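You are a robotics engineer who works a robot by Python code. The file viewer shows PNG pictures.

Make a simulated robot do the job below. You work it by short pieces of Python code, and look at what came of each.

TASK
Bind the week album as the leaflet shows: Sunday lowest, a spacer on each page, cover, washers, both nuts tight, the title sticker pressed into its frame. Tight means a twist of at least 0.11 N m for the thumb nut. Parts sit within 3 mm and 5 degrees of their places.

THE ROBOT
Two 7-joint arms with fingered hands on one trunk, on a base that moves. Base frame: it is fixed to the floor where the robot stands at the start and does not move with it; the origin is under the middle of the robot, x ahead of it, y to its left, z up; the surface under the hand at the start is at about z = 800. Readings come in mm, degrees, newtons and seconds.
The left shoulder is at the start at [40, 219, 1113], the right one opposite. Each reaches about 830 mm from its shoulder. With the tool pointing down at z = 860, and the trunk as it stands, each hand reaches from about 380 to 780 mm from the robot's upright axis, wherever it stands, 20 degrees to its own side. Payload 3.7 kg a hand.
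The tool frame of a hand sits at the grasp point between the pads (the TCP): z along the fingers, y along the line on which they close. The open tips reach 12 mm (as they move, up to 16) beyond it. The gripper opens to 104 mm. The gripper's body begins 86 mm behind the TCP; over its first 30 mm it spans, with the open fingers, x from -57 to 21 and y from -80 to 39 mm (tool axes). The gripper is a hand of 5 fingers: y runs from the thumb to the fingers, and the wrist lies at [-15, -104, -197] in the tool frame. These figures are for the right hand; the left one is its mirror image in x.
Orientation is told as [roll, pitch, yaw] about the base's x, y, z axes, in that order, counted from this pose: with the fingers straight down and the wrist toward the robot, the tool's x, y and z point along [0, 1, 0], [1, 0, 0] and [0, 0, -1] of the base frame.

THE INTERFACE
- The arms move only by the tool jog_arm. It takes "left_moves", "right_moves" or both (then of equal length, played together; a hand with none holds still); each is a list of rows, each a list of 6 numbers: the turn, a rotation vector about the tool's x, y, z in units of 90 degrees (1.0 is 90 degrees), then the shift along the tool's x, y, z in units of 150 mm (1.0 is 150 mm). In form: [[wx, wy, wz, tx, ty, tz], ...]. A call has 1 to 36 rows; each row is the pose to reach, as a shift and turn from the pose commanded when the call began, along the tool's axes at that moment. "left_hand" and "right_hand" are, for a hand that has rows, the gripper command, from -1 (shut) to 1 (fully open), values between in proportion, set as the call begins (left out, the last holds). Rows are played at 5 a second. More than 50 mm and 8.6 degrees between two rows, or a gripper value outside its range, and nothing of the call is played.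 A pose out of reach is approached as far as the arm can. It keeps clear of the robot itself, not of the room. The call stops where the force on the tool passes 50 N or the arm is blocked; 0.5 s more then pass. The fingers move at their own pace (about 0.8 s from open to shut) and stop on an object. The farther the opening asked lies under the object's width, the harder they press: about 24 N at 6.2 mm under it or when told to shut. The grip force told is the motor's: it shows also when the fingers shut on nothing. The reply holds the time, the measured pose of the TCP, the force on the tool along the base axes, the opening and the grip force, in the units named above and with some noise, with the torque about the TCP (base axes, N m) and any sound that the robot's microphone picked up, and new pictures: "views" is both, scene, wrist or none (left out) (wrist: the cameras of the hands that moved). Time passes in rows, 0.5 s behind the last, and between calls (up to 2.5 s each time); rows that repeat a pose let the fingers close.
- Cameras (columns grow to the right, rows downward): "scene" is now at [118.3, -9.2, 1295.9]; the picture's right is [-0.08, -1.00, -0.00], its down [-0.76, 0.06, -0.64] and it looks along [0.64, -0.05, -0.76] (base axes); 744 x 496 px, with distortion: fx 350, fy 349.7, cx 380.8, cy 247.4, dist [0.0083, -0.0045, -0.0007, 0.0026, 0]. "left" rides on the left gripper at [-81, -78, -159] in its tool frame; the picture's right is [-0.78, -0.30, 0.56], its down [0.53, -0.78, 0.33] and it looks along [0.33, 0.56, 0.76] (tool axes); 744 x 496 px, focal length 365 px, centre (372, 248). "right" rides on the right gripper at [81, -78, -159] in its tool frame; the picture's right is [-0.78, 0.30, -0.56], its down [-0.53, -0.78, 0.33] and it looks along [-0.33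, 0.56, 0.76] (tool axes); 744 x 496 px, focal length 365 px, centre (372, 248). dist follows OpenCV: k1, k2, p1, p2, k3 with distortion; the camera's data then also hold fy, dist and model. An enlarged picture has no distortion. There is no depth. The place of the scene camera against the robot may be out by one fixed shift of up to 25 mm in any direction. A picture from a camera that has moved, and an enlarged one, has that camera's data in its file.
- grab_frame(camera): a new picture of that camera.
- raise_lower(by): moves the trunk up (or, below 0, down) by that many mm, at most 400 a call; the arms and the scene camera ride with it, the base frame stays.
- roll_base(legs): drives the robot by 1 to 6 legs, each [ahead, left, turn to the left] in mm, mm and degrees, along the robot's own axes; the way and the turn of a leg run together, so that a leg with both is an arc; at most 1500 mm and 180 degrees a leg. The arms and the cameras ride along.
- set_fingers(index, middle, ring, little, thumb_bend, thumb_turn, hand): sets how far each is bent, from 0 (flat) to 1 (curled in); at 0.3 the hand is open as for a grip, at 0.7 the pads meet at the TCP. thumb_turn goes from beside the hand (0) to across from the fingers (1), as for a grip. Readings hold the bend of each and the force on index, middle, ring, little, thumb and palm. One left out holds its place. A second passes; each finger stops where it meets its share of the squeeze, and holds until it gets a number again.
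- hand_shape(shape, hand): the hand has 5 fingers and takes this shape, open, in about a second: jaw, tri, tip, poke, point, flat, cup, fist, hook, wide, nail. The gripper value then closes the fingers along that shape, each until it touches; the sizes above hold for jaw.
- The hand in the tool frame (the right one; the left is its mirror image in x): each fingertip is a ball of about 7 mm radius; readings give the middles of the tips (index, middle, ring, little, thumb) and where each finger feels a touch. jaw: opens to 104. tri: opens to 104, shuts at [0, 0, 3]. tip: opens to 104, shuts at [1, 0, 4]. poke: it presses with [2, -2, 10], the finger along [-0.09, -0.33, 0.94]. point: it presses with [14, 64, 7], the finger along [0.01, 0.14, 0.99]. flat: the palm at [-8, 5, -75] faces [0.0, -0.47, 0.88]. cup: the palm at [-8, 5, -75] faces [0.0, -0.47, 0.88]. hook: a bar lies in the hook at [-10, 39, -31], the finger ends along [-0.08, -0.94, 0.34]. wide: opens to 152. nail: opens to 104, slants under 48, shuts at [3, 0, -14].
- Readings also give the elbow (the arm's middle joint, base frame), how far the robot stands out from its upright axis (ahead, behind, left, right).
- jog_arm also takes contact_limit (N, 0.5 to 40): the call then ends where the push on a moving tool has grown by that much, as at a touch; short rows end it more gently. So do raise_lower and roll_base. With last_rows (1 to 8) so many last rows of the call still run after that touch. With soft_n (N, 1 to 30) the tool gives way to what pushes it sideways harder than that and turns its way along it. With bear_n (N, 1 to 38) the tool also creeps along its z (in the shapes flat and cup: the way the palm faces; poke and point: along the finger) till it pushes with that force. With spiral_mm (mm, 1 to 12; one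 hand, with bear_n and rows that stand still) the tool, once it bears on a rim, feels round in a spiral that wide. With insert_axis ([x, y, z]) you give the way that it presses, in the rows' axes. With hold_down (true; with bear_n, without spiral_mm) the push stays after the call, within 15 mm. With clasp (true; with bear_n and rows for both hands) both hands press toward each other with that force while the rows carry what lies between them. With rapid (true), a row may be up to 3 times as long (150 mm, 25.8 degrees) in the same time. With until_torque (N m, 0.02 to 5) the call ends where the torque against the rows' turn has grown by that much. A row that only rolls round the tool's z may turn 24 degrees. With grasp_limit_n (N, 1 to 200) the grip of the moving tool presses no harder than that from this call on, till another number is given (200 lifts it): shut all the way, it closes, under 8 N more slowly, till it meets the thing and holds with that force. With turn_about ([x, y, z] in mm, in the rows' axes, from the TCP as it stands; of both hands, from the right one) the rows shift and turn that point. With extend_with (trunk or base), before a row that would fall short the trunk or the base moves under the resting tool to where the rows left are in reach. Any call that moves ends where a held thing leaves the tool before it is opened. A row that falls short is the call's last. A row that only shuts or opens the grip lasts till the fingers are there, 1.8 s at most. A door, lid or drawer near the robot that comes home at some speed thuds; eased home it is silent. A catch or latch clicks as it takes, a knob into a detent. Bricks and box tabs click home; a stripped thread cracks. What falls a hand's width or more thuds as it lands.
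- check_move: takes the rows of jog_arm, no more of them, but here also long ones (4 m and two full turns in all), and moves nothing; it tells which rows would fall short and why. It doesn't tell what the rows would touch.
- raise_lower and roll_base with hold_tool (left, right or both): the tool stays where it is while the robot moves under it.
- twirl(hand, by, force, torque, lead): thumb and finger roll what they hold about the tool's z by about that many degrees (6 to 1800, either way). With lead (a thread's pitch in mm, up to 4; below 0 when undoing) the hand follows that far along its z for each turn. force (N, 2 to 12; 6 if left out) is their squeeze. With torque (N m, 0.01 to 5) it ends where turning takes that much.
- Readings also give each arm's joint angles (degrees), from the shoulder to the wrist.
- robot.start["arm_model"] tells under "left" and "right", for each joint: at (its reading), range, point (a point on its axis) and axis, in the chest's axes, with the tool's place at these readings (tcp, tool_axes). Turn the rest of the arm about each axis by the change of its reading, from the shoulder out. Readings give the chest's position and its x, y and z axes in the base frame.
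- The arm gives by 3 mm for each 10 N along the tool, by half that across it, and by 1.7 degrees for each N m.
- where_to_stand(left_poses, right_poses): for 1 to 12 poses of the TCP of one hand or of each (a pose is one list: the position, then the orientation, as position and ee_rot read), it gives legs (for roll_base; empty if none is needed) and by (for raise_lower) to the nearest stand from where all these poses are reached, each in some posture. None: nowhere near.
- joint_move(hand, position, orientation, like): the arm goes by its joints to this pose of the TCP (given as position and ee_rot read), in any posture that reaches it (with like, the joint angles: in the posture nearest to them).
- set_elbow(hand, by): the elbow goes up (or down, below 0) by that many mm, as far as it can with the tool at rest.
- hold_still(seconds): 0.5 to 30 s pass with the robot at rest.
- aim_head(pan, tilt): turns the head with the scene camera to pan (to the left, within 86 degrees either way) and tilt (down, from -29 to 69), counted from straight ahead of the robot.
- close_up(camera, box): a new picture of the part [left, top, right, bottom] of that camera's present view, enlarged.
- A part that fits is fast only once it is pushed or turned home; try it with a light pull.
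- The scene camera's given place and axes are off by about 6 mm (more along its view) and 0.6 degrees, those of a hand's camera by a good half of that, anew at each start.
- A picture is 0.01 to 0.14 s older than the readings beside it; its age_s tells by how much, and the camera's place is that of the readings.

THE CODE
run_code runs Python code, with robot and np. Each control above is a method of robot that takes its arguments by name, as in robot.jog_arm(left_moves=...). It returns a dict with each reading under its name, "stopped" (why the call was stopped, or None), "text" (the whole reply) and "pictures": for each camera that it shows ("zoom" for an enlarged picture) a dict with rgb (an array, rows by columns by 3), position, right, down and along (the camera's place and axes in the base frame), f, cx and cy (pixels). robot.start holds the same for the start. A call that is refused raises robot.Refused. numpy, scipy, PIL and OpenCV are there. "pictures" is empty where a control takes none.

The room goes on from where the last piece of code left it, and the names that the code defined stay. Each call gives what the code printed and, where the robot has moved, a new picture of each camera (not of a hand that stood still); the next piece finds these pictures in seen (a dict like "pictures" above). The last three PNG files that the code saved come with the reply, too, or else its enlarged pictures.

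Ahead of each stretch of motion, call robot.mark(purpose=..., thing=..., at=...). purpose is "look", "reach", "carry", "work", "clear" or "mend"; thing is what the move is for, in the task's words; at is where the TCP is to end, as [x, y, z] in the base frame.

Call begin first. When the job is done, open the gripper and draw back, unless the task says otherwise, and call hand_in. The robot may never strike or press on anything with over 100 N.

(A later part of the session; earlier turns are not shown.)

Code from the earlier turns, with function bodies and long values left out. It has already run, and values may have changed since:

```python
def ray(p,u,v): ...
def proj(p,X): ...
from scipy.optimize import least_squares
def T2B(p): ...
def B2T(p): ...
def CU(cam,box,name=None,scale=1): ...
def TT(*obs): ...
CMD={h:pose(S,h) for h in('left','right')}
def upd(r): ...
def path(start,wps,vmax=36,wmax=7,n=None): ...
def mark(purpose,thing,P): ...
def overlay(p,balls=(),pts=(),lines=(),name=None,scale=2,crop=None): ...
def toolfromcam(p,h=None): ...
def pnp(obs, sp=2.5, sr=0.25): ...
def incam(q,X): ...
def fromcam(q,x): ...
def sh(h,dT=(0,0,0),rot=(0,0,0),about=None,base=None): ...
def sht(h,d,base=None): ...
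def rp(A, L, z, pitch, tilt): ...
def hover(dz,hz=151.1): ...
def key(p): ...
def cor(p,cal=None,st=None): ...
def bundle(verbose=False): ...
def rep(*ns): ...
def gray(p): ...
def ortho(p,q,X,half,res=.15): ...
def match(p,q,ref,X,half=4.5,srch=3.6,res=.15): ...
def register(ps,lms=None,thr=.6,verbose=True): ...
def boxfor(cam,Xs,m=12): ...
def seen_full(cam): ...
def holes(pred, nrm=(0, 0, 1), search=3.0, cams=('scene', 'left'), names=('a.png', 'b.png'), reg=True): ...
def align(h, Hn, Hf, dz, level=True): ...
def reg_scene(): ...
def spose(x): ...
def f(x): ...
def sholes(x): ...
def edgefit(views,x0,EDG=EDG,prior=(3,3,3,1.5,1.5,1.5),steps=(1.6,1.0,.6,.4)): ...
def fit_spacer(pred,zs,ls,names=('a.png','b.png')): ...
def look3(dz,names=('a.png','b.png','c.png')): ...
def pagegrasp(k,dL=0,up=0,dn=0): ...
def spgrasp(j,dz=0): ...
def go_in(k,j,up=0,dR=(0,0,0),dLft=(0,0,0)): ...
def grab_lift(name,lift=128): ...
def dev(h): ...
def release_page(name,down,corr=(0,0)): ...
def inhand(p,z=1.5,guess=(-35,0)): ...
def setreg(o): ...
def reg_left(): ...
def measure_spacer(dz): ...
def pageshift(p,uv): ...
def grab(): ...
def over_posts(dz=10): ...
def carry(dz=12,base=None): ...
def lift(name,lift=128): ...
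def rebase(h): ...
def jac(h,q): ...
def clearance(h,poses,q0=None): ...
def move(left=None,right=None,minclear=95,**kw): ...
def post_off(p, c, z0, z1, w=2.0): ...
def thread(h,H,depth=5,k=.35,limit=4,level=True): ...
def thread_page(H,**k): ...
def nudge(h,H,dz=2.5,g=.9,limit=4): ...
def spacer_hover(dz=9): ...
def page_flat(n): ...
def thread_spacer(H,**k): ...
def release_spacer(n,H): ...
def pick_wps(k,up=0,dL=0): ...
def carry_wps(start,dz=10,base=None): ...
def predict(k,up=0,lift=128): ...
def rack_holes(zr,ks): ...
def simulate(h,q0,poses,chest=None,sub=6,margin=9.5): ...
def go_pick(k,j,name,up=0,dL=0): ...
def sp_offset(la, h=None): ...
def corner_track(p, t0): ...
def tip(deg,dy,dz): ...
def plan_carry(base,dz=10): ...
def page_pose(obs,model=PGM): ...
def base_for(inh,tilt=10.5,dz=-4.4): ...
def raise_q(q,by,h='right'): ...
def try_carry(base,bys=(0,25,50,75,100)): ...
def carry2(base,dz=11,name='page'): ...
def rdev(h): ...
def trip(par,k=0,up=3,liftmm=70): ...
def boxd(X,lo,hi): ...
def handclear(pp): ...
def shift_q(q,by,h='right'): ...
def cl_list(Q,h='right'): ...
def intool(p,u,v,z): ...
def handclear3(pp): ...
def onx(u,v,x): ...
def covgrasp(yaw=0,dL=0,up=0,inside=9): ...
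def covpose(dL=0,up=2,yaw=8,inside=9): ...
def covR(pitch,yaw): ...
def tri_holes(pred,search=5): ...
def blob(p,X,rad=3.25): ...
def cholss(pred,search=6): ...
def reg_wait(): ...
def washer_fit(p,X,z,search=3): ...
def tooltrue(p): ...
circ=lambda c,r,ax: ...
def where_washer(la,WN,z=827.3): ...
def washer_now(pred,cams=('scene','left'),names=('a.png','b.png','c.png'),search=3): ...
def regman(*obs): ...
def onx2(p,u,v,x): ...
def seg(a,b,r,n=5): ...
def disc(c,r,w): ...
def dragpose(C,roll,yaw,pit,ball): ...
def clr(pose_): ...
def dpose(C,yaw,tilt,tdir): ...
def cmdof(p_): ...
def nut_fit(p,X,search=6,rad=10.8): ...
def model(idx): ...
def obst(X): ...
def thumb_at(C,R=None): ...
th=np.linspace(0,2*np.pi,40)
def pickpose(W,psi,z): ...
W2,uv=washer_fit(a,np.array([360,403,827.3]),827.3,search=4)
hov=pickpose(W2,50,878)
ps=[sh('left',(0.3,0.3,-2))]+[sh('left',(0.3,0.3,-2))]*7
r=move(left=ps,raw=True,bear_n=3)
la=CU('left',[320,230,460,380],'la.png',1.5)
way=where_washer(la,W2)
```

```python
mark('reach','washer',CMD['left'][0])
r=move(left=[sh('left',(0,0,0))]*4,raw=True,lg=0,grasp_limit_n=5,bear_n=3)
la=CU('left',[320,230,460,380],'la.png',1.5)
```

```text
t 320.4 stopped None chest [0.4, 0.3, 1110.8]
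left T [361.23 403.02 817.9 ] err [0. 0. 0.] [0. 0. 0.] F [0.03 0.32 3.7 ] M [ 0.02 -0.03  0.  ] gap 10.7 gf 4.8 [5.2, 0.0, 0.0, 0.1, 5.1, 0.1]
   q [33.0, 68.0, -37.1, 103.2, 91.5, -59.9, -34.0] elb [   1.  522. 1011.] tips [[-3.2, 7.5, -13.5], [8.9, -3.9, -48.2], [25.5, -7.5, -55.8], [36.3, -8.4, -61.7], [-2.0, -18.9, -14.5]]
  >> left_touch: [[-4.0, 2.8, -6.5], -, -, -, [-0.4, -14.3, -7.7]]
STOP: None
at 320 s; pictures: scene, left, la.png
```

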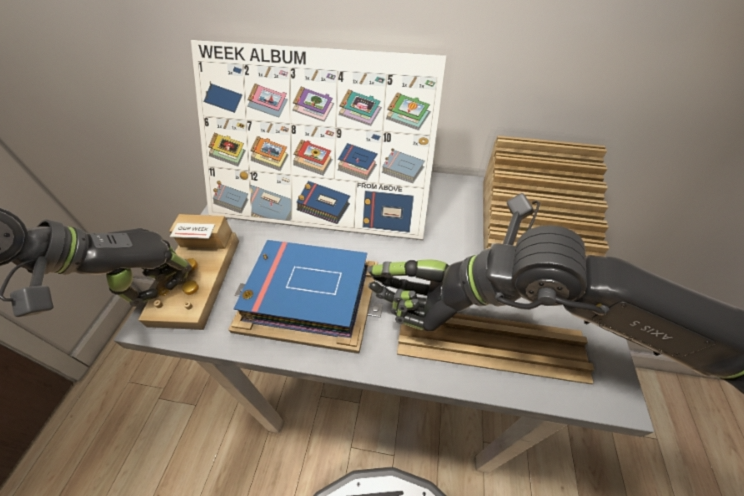

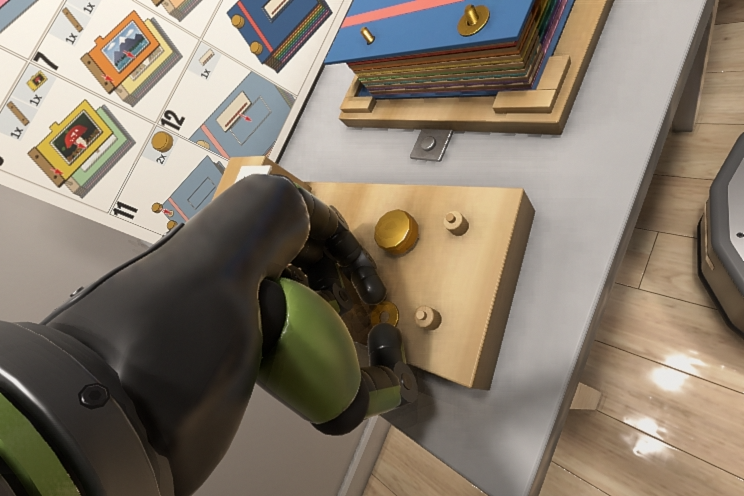

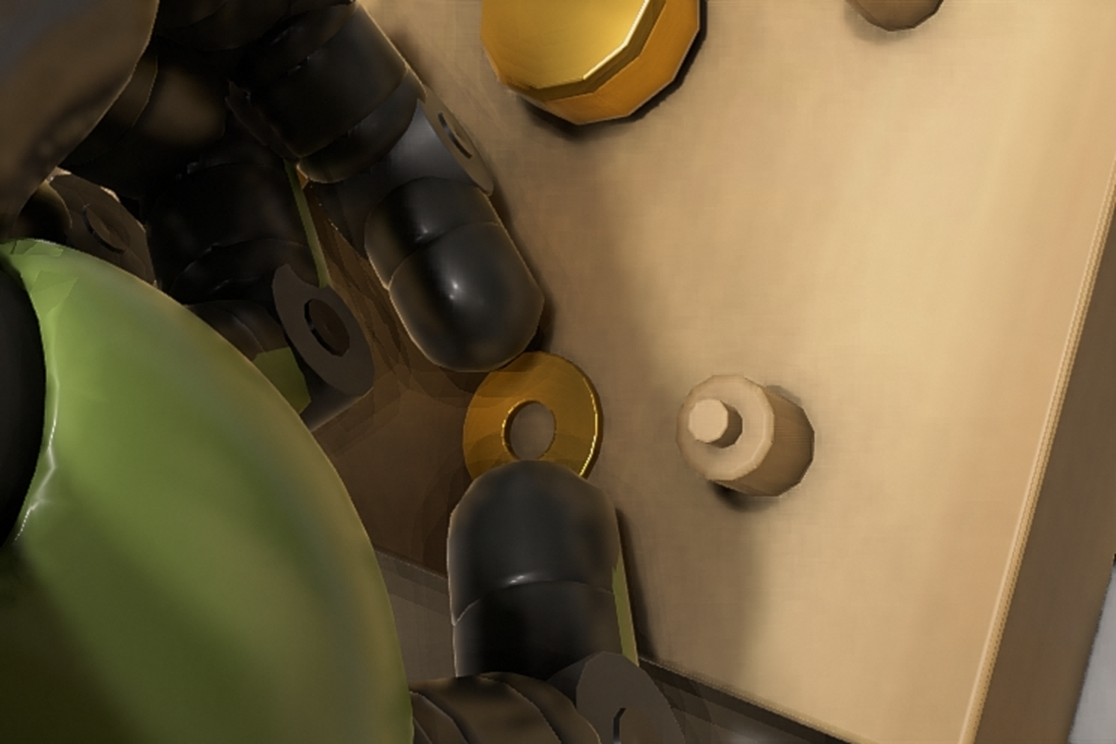

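```python
mark('carry','washer',T2B([428,258,848]))
r=move(left=[sh('left',(0,0,z)) for z in (2,8,16,24,32)],raw=True)
la=CU('left',[340,265,430,355],'la.png',1.5)
sa=CU('scene',boxfor('scene',[T2B([340,430,840]),T2B([385,385,860])],8),'a.png',1.5)
```

```text
t 321.9 stopped None chest [0.7, 0.6, 1110.8]
left T [362.13 400.56 847.8 ] err [ 4.41 -1.15 -3.  ] [-0.32 -0.3  -0.42] F [-0.51  0.39  0.1 ] M [ 0.03 -0.   -0.03] gap 8.3 gf 5.4 [5.6, 0.0, 0.1, 0.0, 5.3, 0.1]
   q [35.9, 68.9, -35.7, 104.6, 92.8, -63.5, -31.8] elb [   2.  525. 1018.] tips [[-4.4, 8.2, -13.2], [7.9, -2.9, -57.5], [25.5, -6.0, -63.9], [36.6, -5.4, -69.2], [-1.2, -16.8, -15.0]]
  >> left_touch: [[-0.7, 3.0, -7.0], -, -, -, [-1.4, -11.0, -7.5]]
at 322 s; pictures: scene, left, la.png, a.png
```

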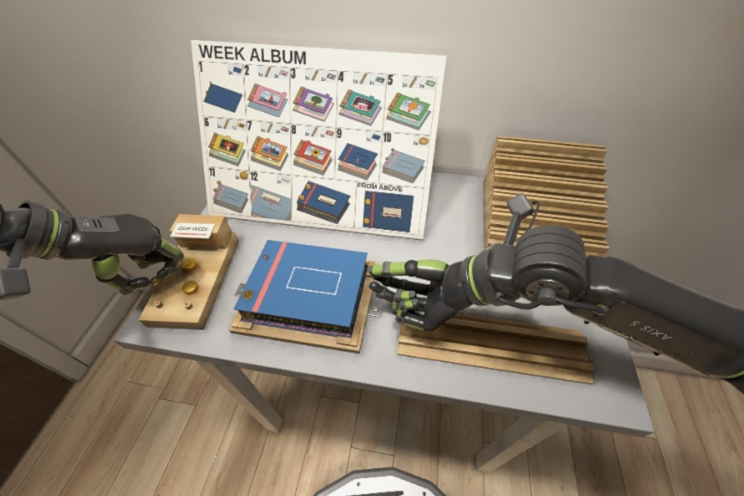

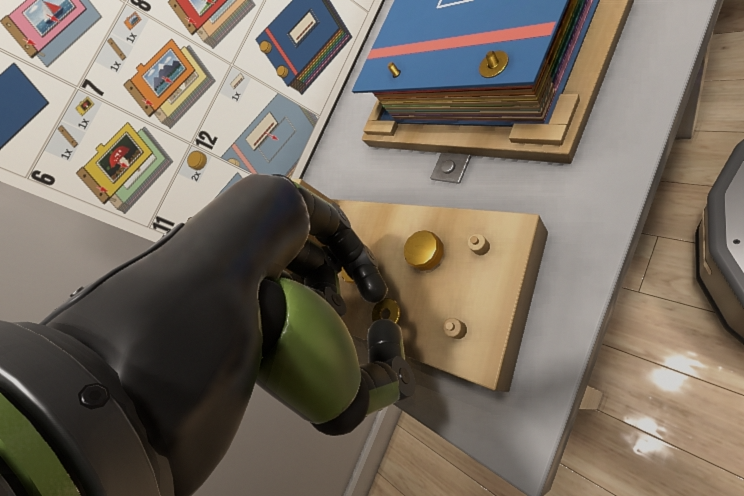

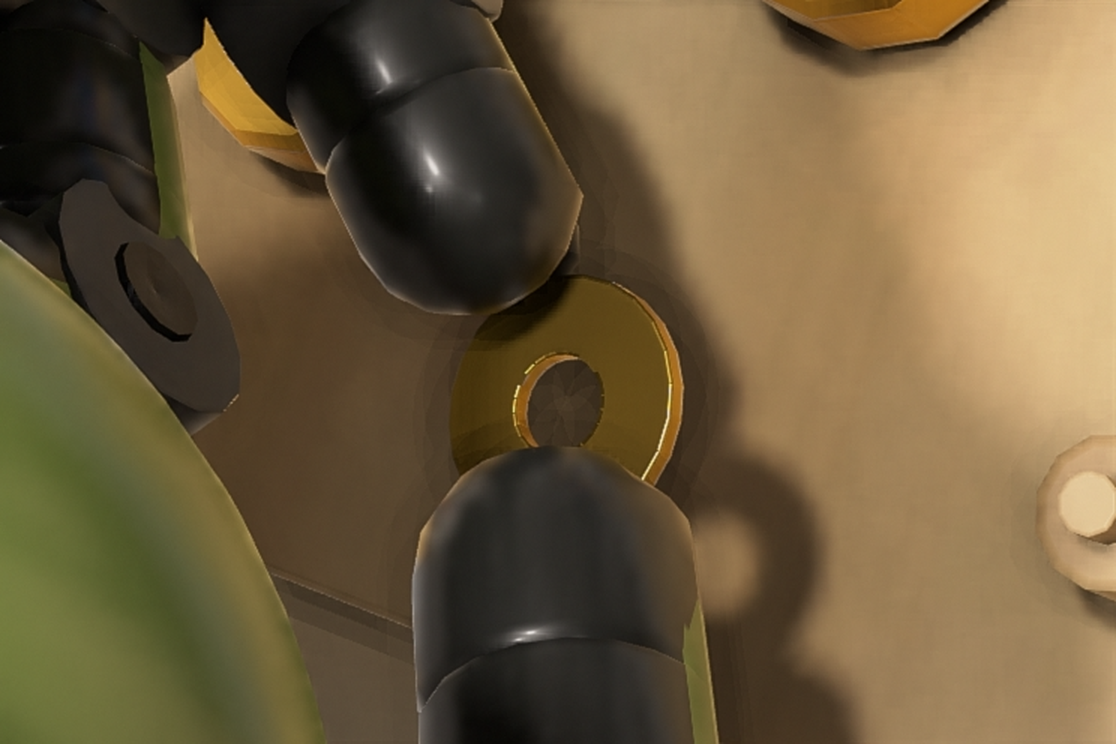

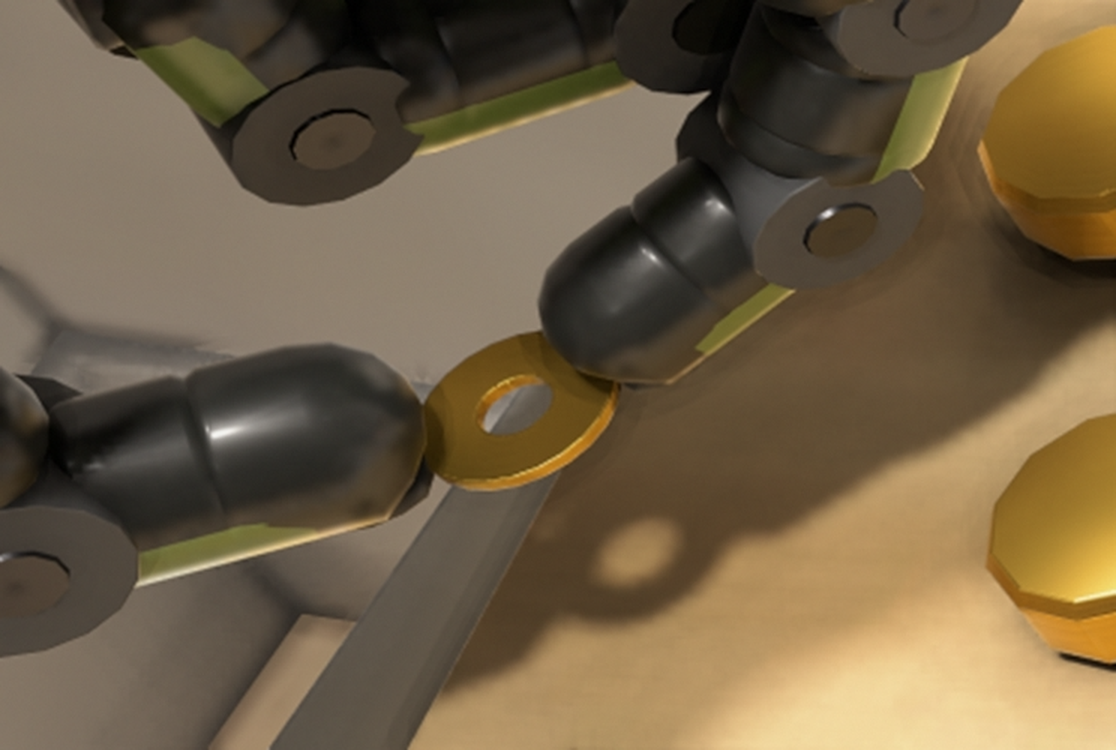

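```python
p=reg_scene()
sa=CU('scene',boxfor('scene',[T2B([340,430,840]),T2B([385,385,860])],8))
la=CU('left',[340,265,430,355])
X,e=TT((sa,514/1.5,404/1.5),(la,558/1.5,402/1.5));print(X,e)
Pt,Rt=toolfromcam(la);print(Rt.T@(T2B(X)-Pt))
# rim points
rim_s=np.array([(424,420),(440,380),(480,349),(520,335),(615,390),(603,415),(565,453),(520,475),(470,481),(435,462)])/1.5
rim_l=np.array([(452,400),(465,350),(580,277),(622,287),(655,322),(671,380),(664,435),(645,478),(455,455)])/1.5
def fitring(obs,X0,rad,n0=(0,0)):
    def f(x):
        n=np.array([x[3],x[4],1.]);n/=np.linalg.norm(n);n=T2B(n);c=T2B(x[:3]);out=[]
        for p_,uvs in obs:
            q=cor(p_)
            for u,v in uvs:
                o,d=np.array(q['position']),ray(q,u,v)
                d=d[1] if isinstance(d,tuple) else d
                t=((c-o)@n)/(d@n);out.append(np.linalg.norm(o+t*d-c)-rad)
        return np.array(out)
    s=least_squares(f,np.r_[X0,n0]);return s.x,s.fun.round(2)
print(fitring([(sa,rim_s),(la,rim_l)],X,8))
```

```text
scene reg [ 0.06  0.09 -0.01 -0.01  0.   -0.  ] {'c1': 0.3, 'c2': 0.1, 'c3': 0.1, 'jNL': 0.1}
[355.7  403.49 858.29] [0.46 0.46]
[-3.4  -3.26 -8.68]
(array([356.52, 403.73, 857.19,  -0.02,   0.02]), array([ 0.07,  0.3 , -0.21, -0.83, -0.23, -0.06,  0.27,  0.46,  0.58,  0.23,  0.25,  0.41,  0.01,  0.1 , -0.1 , -0.39, -0.56, -0.51,  0.19]))
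at 322 s; pictures: 1198_zoom.png, 1200_zoom.png, 1201_zoom.png
```

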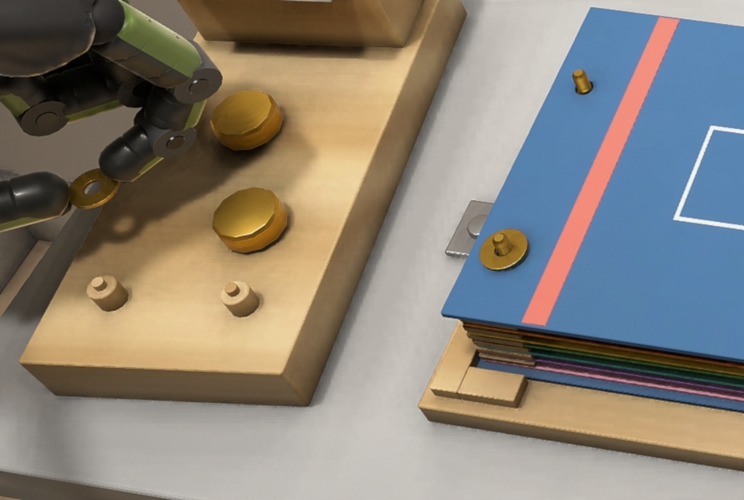

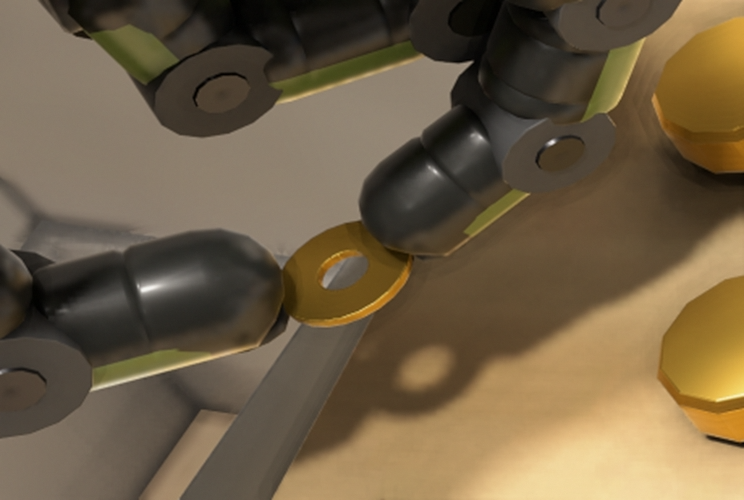

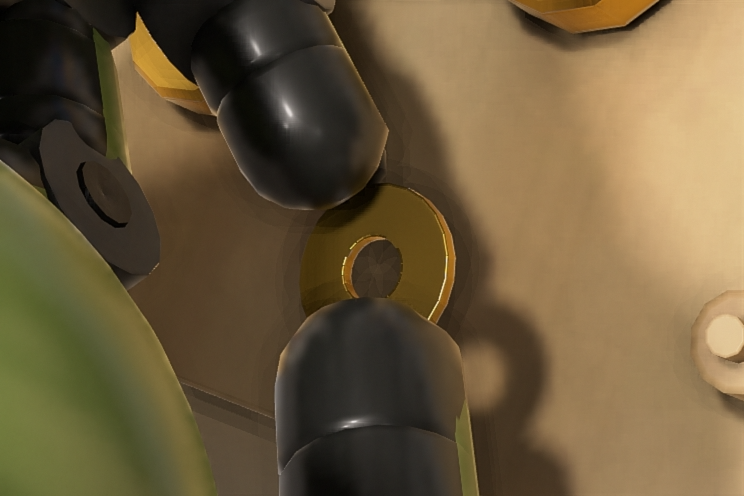

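```python
off=np.array([356.3,403.6,857.5])-B2T(CMD['left'][0]);print(off)
tg=np.array([425.7,256.75,867.5])-off
R=CMD['left'][1]
wps=[(T2B([360,385,872]),R),(T2B([395,300,878]),R),(T2B(tg+[-2,4,8]),R),(T2B(tg),R)]
print([min(clr(p_).values()) for p_ in path(CMD['left'],wps)])
r=move(left=wps,vmax=30)
print(dev('left'))
p=reg_scene()
sa=CU('scene',boxfor('scene',[T2B([405,280,850]),T2B([445,235,880])],6),'a.png',1.5)
la=CU('left',[340,265,430,355],'la.png',1.5)
ra=CU('right',[160,290,320,410],'ra.png',1.5)
```

```text
[-1.43  1.88  6.7 ]
[25.4, 32.3, 35.7, 43.9, 44.7, 38.7, 29.5]
t 323.9 stopped None chest [1.5, -0.9, 1110.3]
left T [431.05 252.99 859.6 ] err [ 3.92 -1.88 -1.2 ] [-0.18 -0.14 -0.42] F [0.15 0.24 0.8 ] M [-0.02  0.    0.  ] gap 8.7 gf 5.0 [6.0, 0.0, 0.0, 0.0, 5.7, 0.2]
   q [49.4, 45.0, -45.9, 107.6, 70.7, -72.0, -6.8] elb [117. 474. 968.] tips [[-4.4, 8.2, -13.2], [7.9, -2.9, -57.5], [26.0, -4.6, -63.5], [36.6, -5.4, -69.2], [-3.8, -17.0, -14.7]]
  >> left_touch: [[-2.0, 3.4, -7.2], -, -, -, [-1.2, -11.9, -7.8]]
[ 0.42 -3.18 -0.3 ]
scene reg [ 0.03  0.07 -0.   -0.01  0.   -0.  ] {'c1': 0.3, 'c2': 0.0, 'c3': 0.0, 'jNL': 0.2}
at 324 s; pictures: scene, left, a.png, la.png, ra.png
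```

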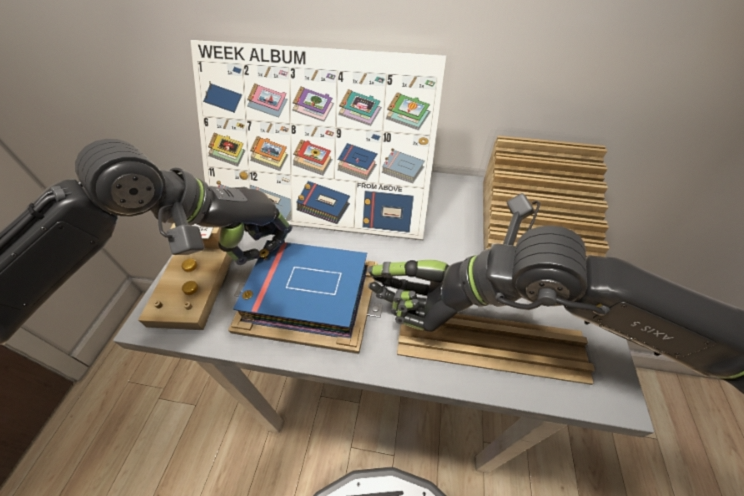

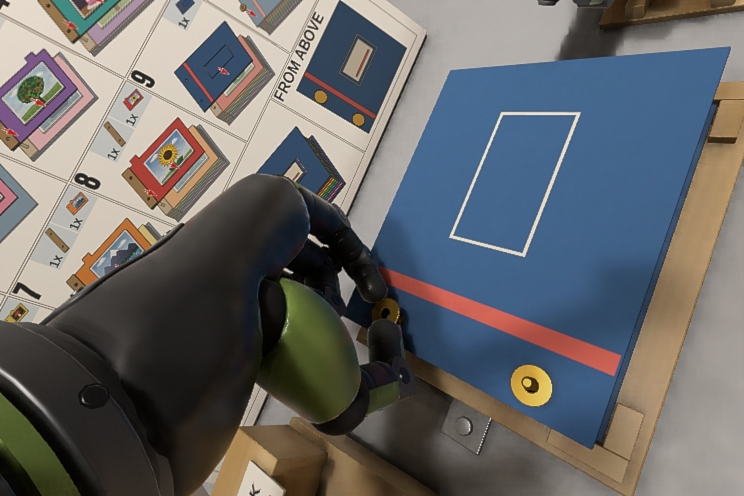

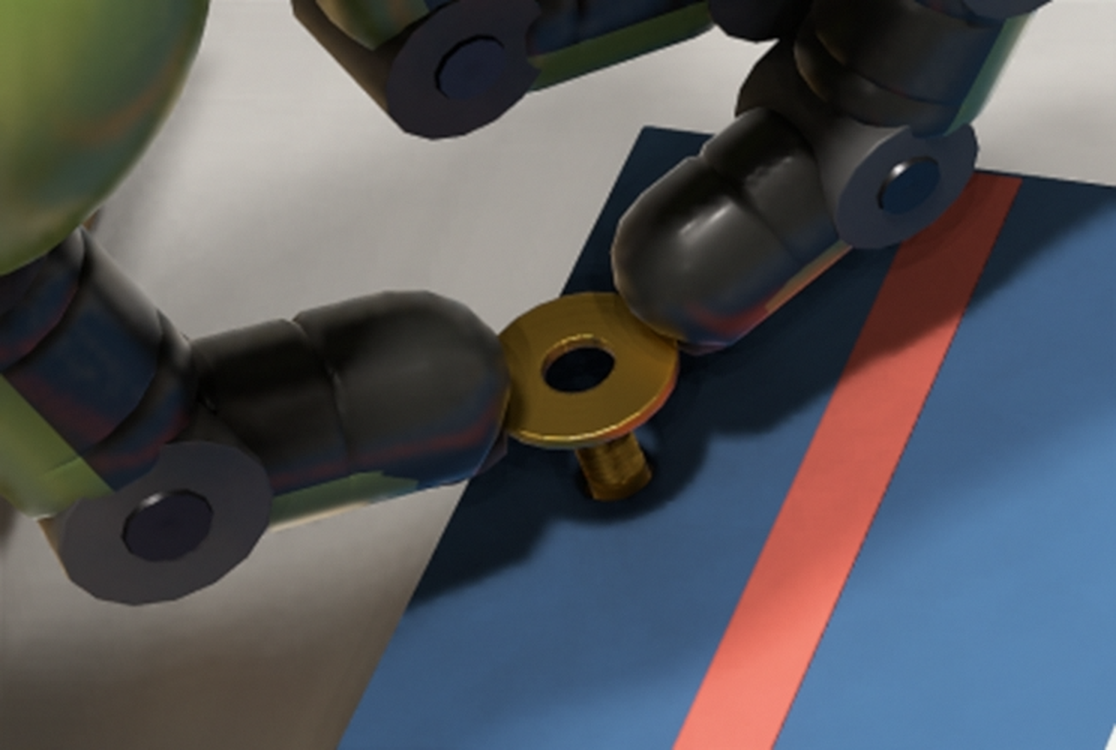

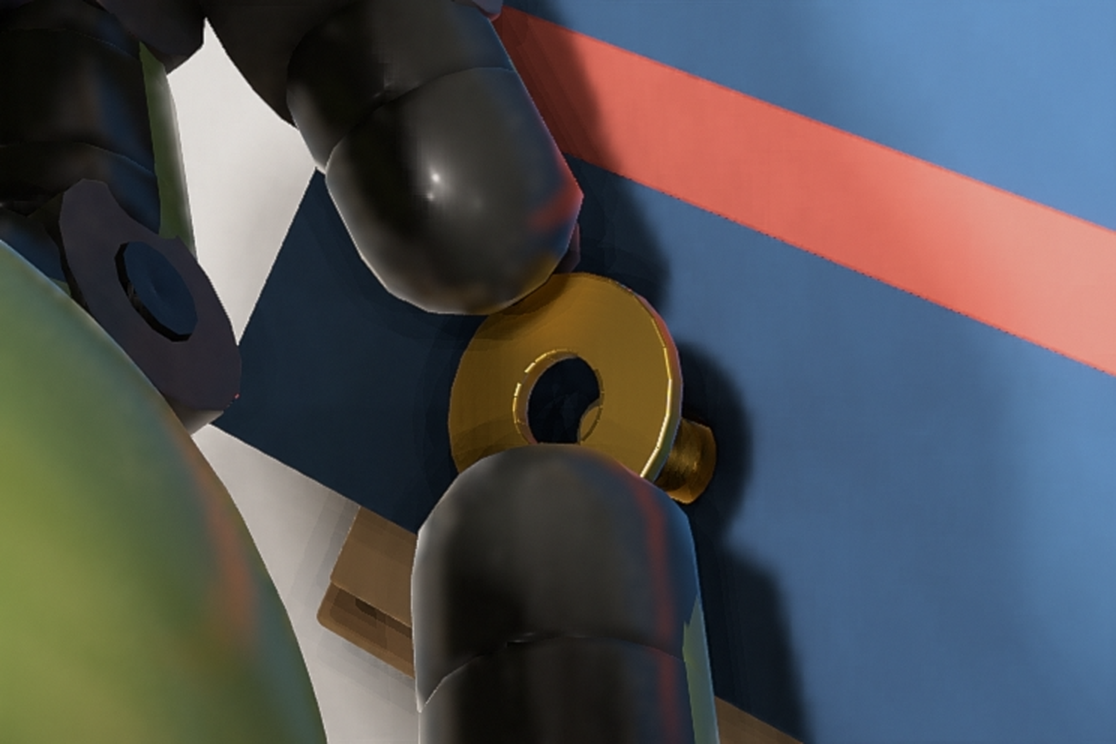

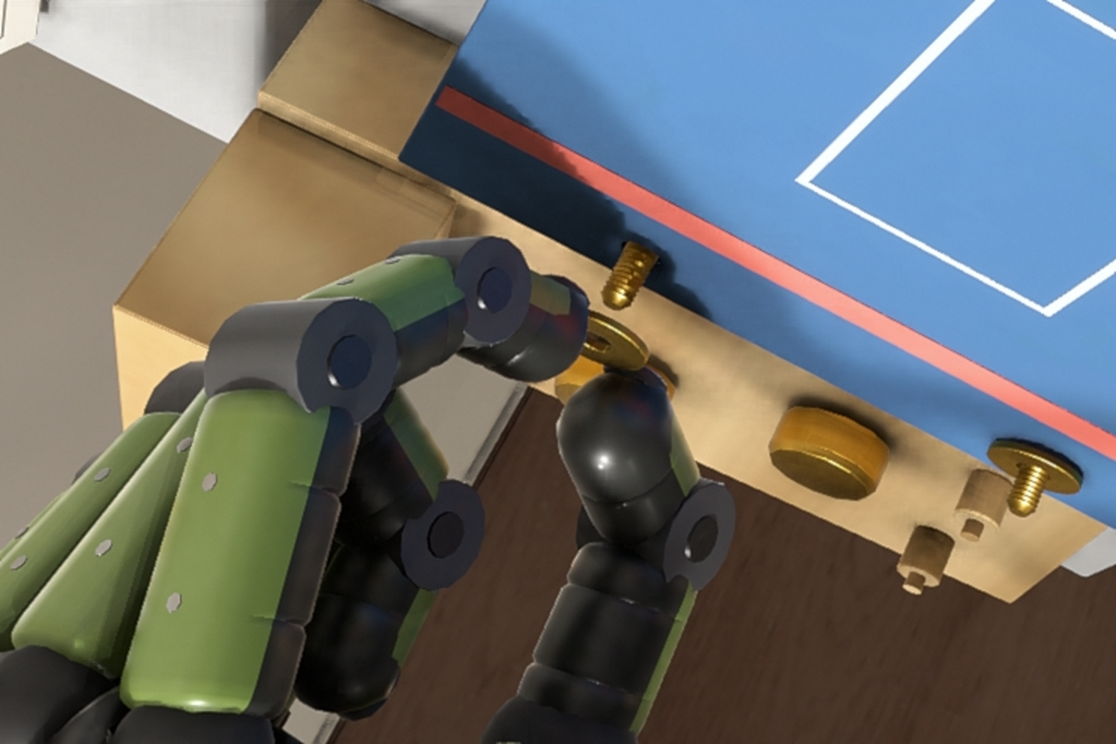

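```python
lb=CU('left',[420,90,600,270],'lb.png',1.5)
lc=CU('left',[490,350,570,420],'lc.png',1.5)
regman((ra,'PN',1021/1.5,510/1.5),(ra,'PF',616/1.5,303/1.5),(ra,'fBL',1050/1.5,316/1.5),(ra,'fTL',795/1.5,180/1.5))
X,e=TT((sa,577/1.5,364/1.5),(ra,596/1.5,341/1.5));print(X,e)
overlay(sa,lines=[[T2B([425.7,256.75,853.3]),T2B([425.7,256.75,868])]]+[[T2B(np.array([425.7,256.75,853.3])+2.5*np.array([np.cos(t),np.sin(t),0])) for t in th]],name='a.png',scale=1.5)
```

```text
right reg [ 1.82 -0.82 -0.2  -0.38 -0.35  0.01] [1.3 1.1 1.4 1.1]
[425.4  255.58 868.63] [0.31 0.31]
at 324 s; pictures: lb.png, lc.png, a.png
```

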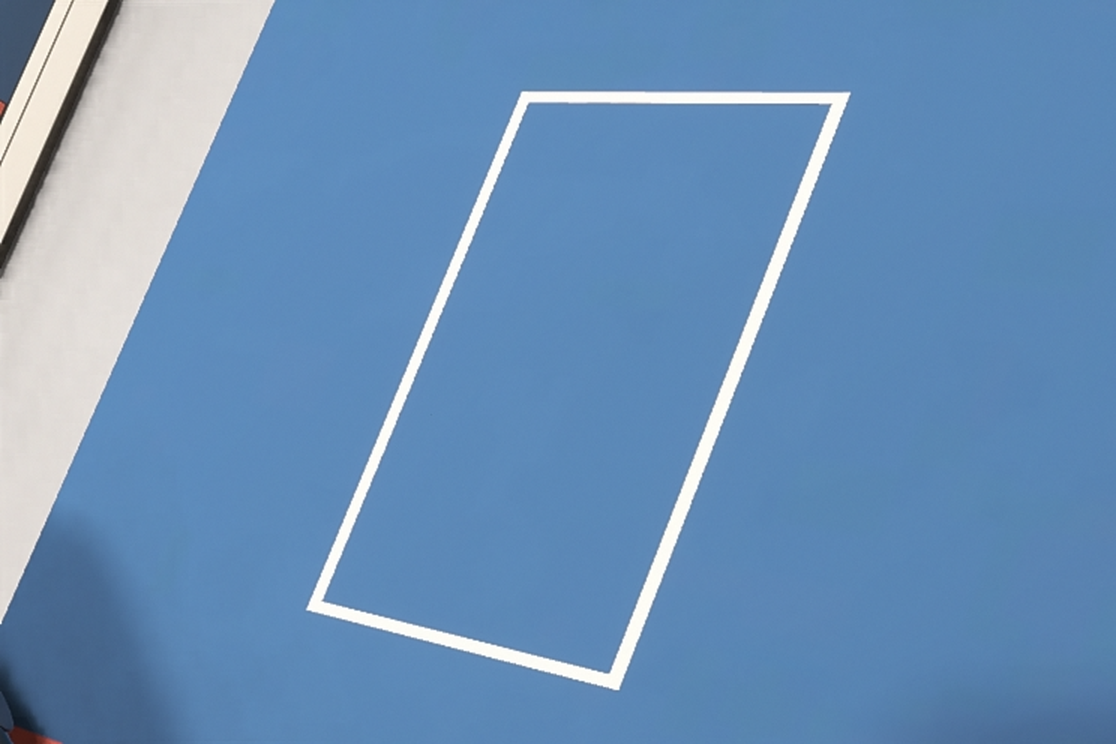

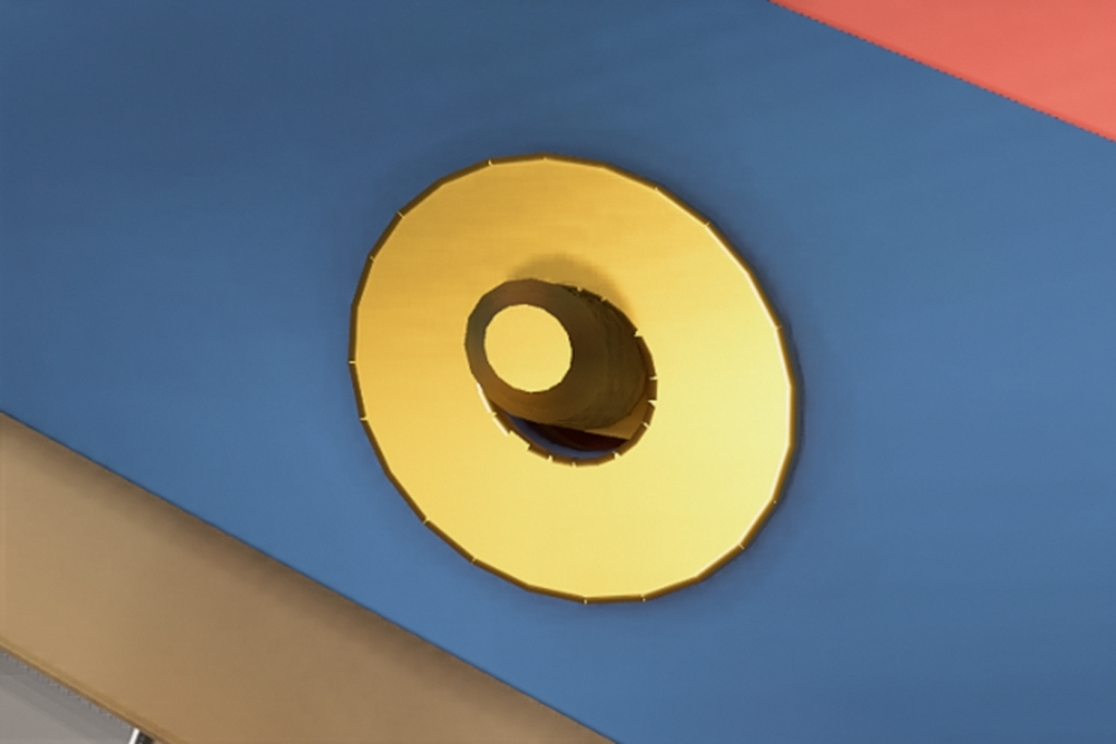

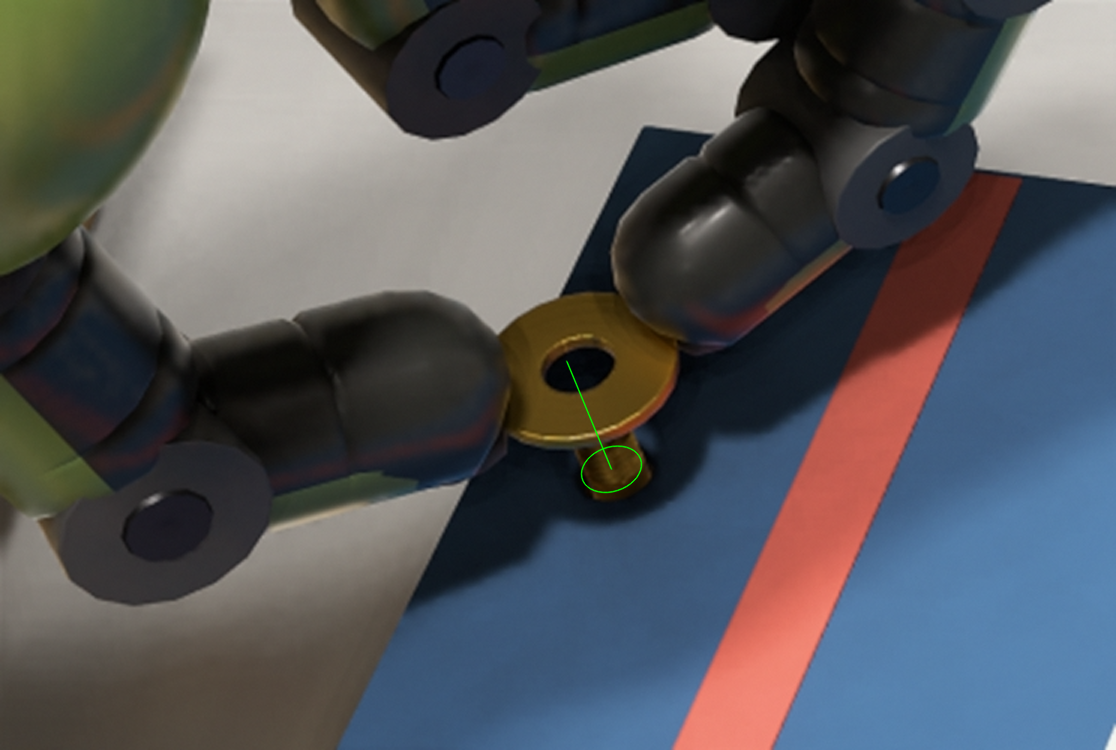

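```python
regman((lb,'fTL',306/1.5,609/1.5),(lb,'fBL',619/1.5,690/1.5),(lb,'fTR',521/1.5,92/1.5),(lb,'fBR',850/1.5,92/1.5),(lc,'PN',527/1.5,347/1.5))
for o in (((sa,577/1.5,364/1.5),(la,557/1.5,398/1.5)),((ra,596/1.5,341/1.5),(la,557/1.5,398/1.5)),((sa,577/1.5,364/1.5),(ra,596/1.5,341/1.5),(la,557/1.5,398/1.5))): print(TT(*o))
print(proj(cor(la),T2B([425.7,256.75,862.5]))*1.5,proj(cor(la),T2B([425.7,256.75,853.3]))*1.5)
```

```text
left reg [-0.67  0.67  0.14  0.12  0.23  0.06] [1.6 1.4 0.7 1.1 0.6]
(array([425.73, 255.71, 868.16]), array([0.28, 0.28]))
(array([425.61, 255.68, 868.83]), array([0., 0.]))
(array([425.49, 255.62, 868.67]), array([0.4 , 0.21, 0.19]))
[603.37 434.03] [677.72 461.31]
at 324 s; pictures: none, as the robot has not moved
```

```python
ps=[sh('left',(0.2,1.2,dz)) for dz in (-1,-3,-5.5,-8,-10,-11.5)]
r=move(left=ps,raw=True,contact_limit=2)
print(dev('left'))
sa=CU('scene',boxfor('scene',[T2B([405,280,850]),T2B([445,235,880])],6),'a.png',1.5)
la=CU('left',[340,265,430,355],'la.png',1.5)
ra=CU('right',[200,300,290,370],'ra.png',1.5)
```

```text
t 326.0 stopped None chest [1.5, -1.0, 1110.3]
left T [430.72 255.17 847.7 ] err [ 3.39 -0.9  -1.6 ] [-0.25 -0.22 -0.42] F [ 0.31 -0.44  0.4 ] M [-0.    0.01  0.  ] gap 8.7 gf 5.6 [6.6, 0.0, 0.0, 0.0, 5.8, 0.0]
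   q [48.1, 45.0, -46.2, 107.1, 70.0, -70.5, -7.7] elb [117. 475. 964.] tips [[-4.4, 8.2, -13.2], [7.9, -2.9, -57.5], [26.0, -4.6, -63.5], [36.6, -5.4, -69.2], [-3.8, -17.0, -14.7]]
  >> left_touch: [[-1.9, 2.6, -7.1], -, -, -, [-1.2, -11.7, -8.1]]
[-0.11 -2.2  -0.7 ]
at 326 s; pictures: scene, left, a.png, la.png, ra.png
```

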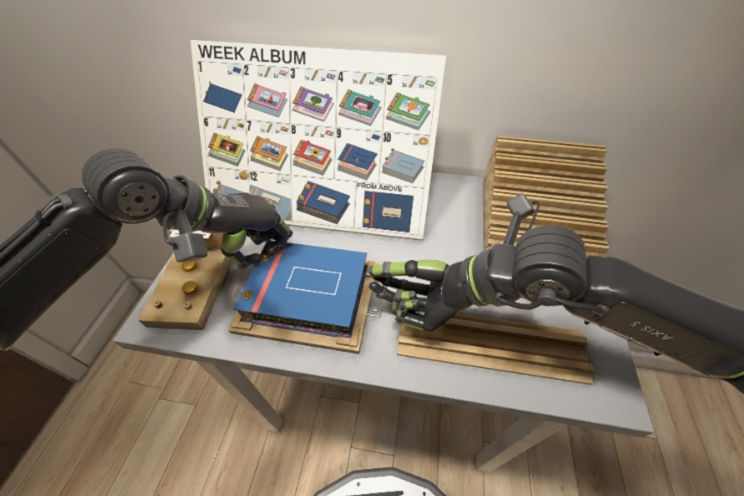

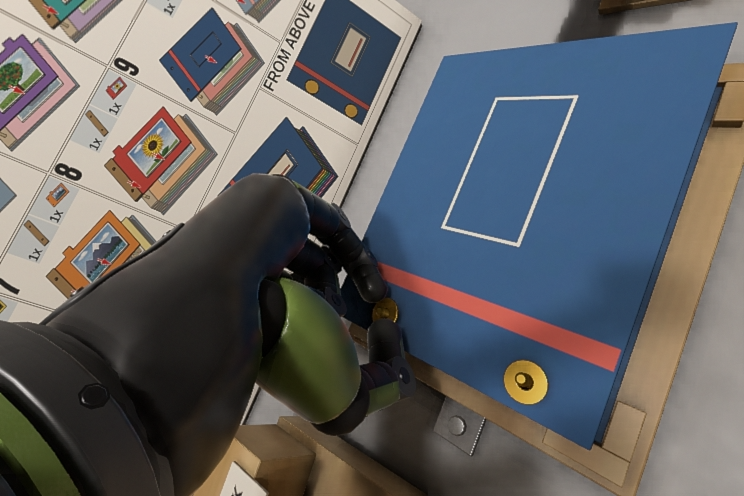

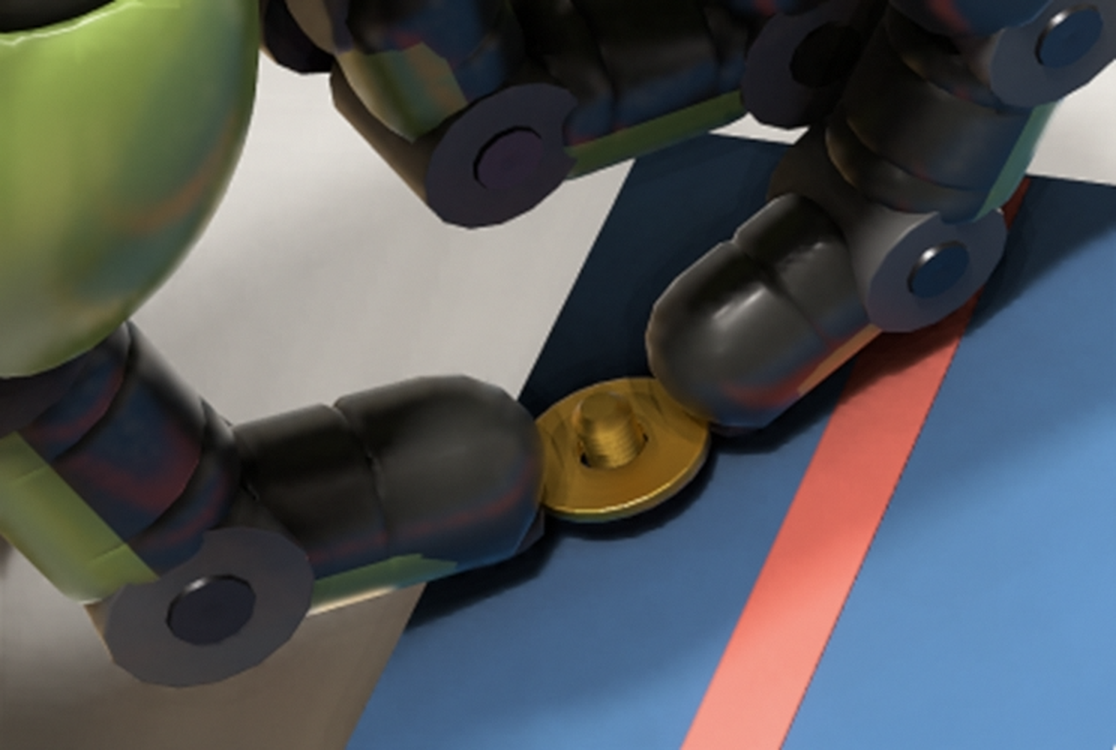

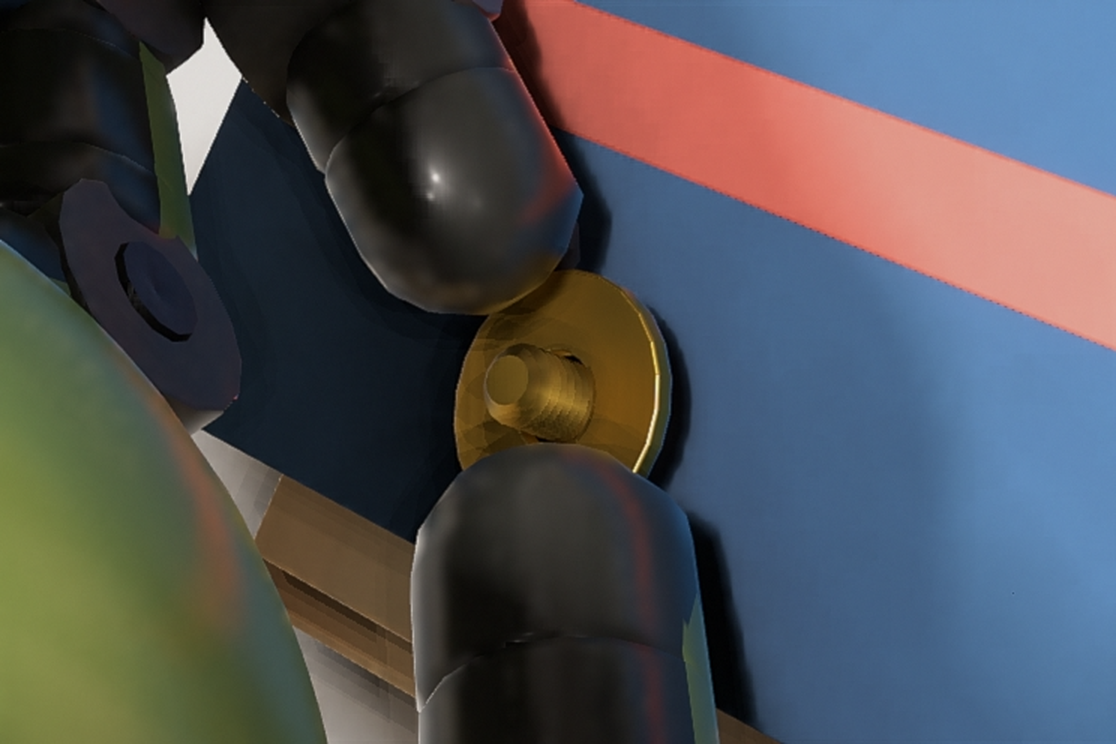

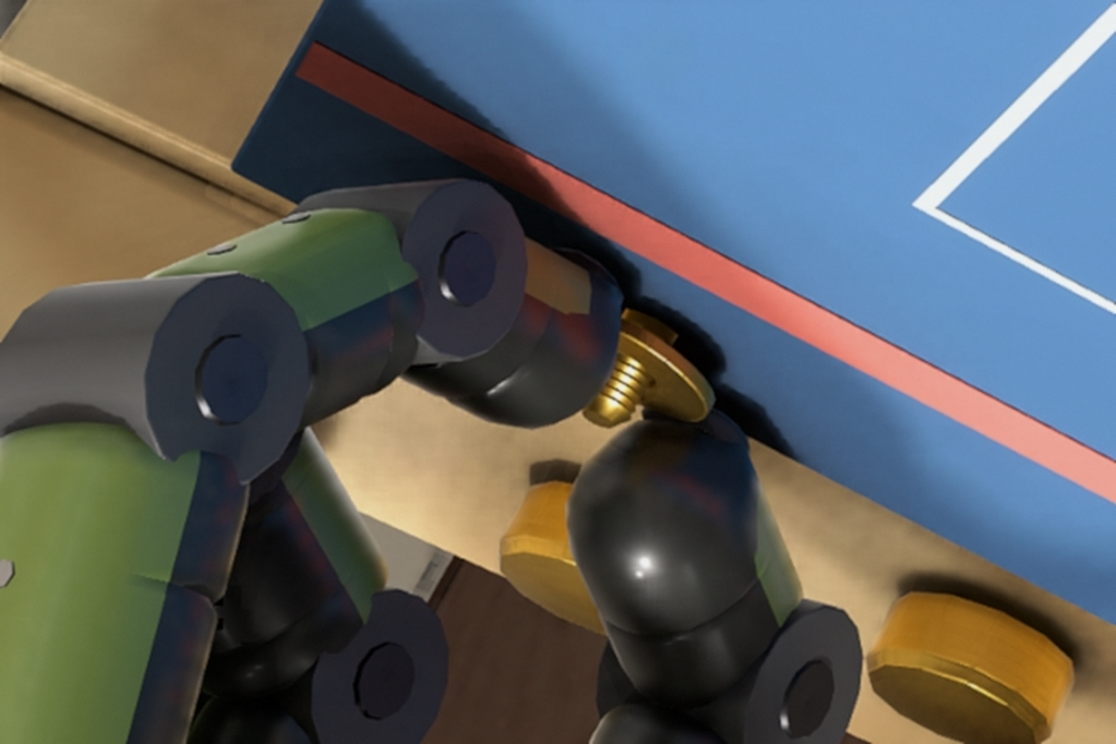

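```python
mark('clear','washer',sh('left',(0,0,45))[0])
r=move(left=[sh('left',(0,0,0))]*3,raw=True,lg=24)
print(r['left_finger forces'])
ra=CU('right',[200,300,290,370],'ra.png',1.5)
rb=CU('right',[255,345,300,385],'rb.png',1.5)
```

```text
t 327.5 stopped None chest [1.6, -1.0, 1110.3]
left T [430.79 255.29 847.7 ] err [ 3.47 -0.78 -1.6 ] [-0.25 -0.22 -0.42] F [0.29 0.07 0.9 ] M [0.02 0.03 0.02] gap 24.1 gf 0.1 [0.1, 0.0, 0.0, 0.0, 0.0, 0.1]
   q [48.1, 45.1, -46.3, 107.1, 70.0, -70.5, -7.7] elb [117. 475. 964.] tips [[-2.6, 18.5, -13.8], [7.3, -4.2, -48.5], [24.8, -6.5, -57.7], [37.2, -8.2, -61.5], [-2.8, -18.8, -15.8]]
[0.1, 0.0, 0.0, 0.0, 0.0, 0.1]
at 328 s; pictures: scene, left, ra.png, rb.png
```

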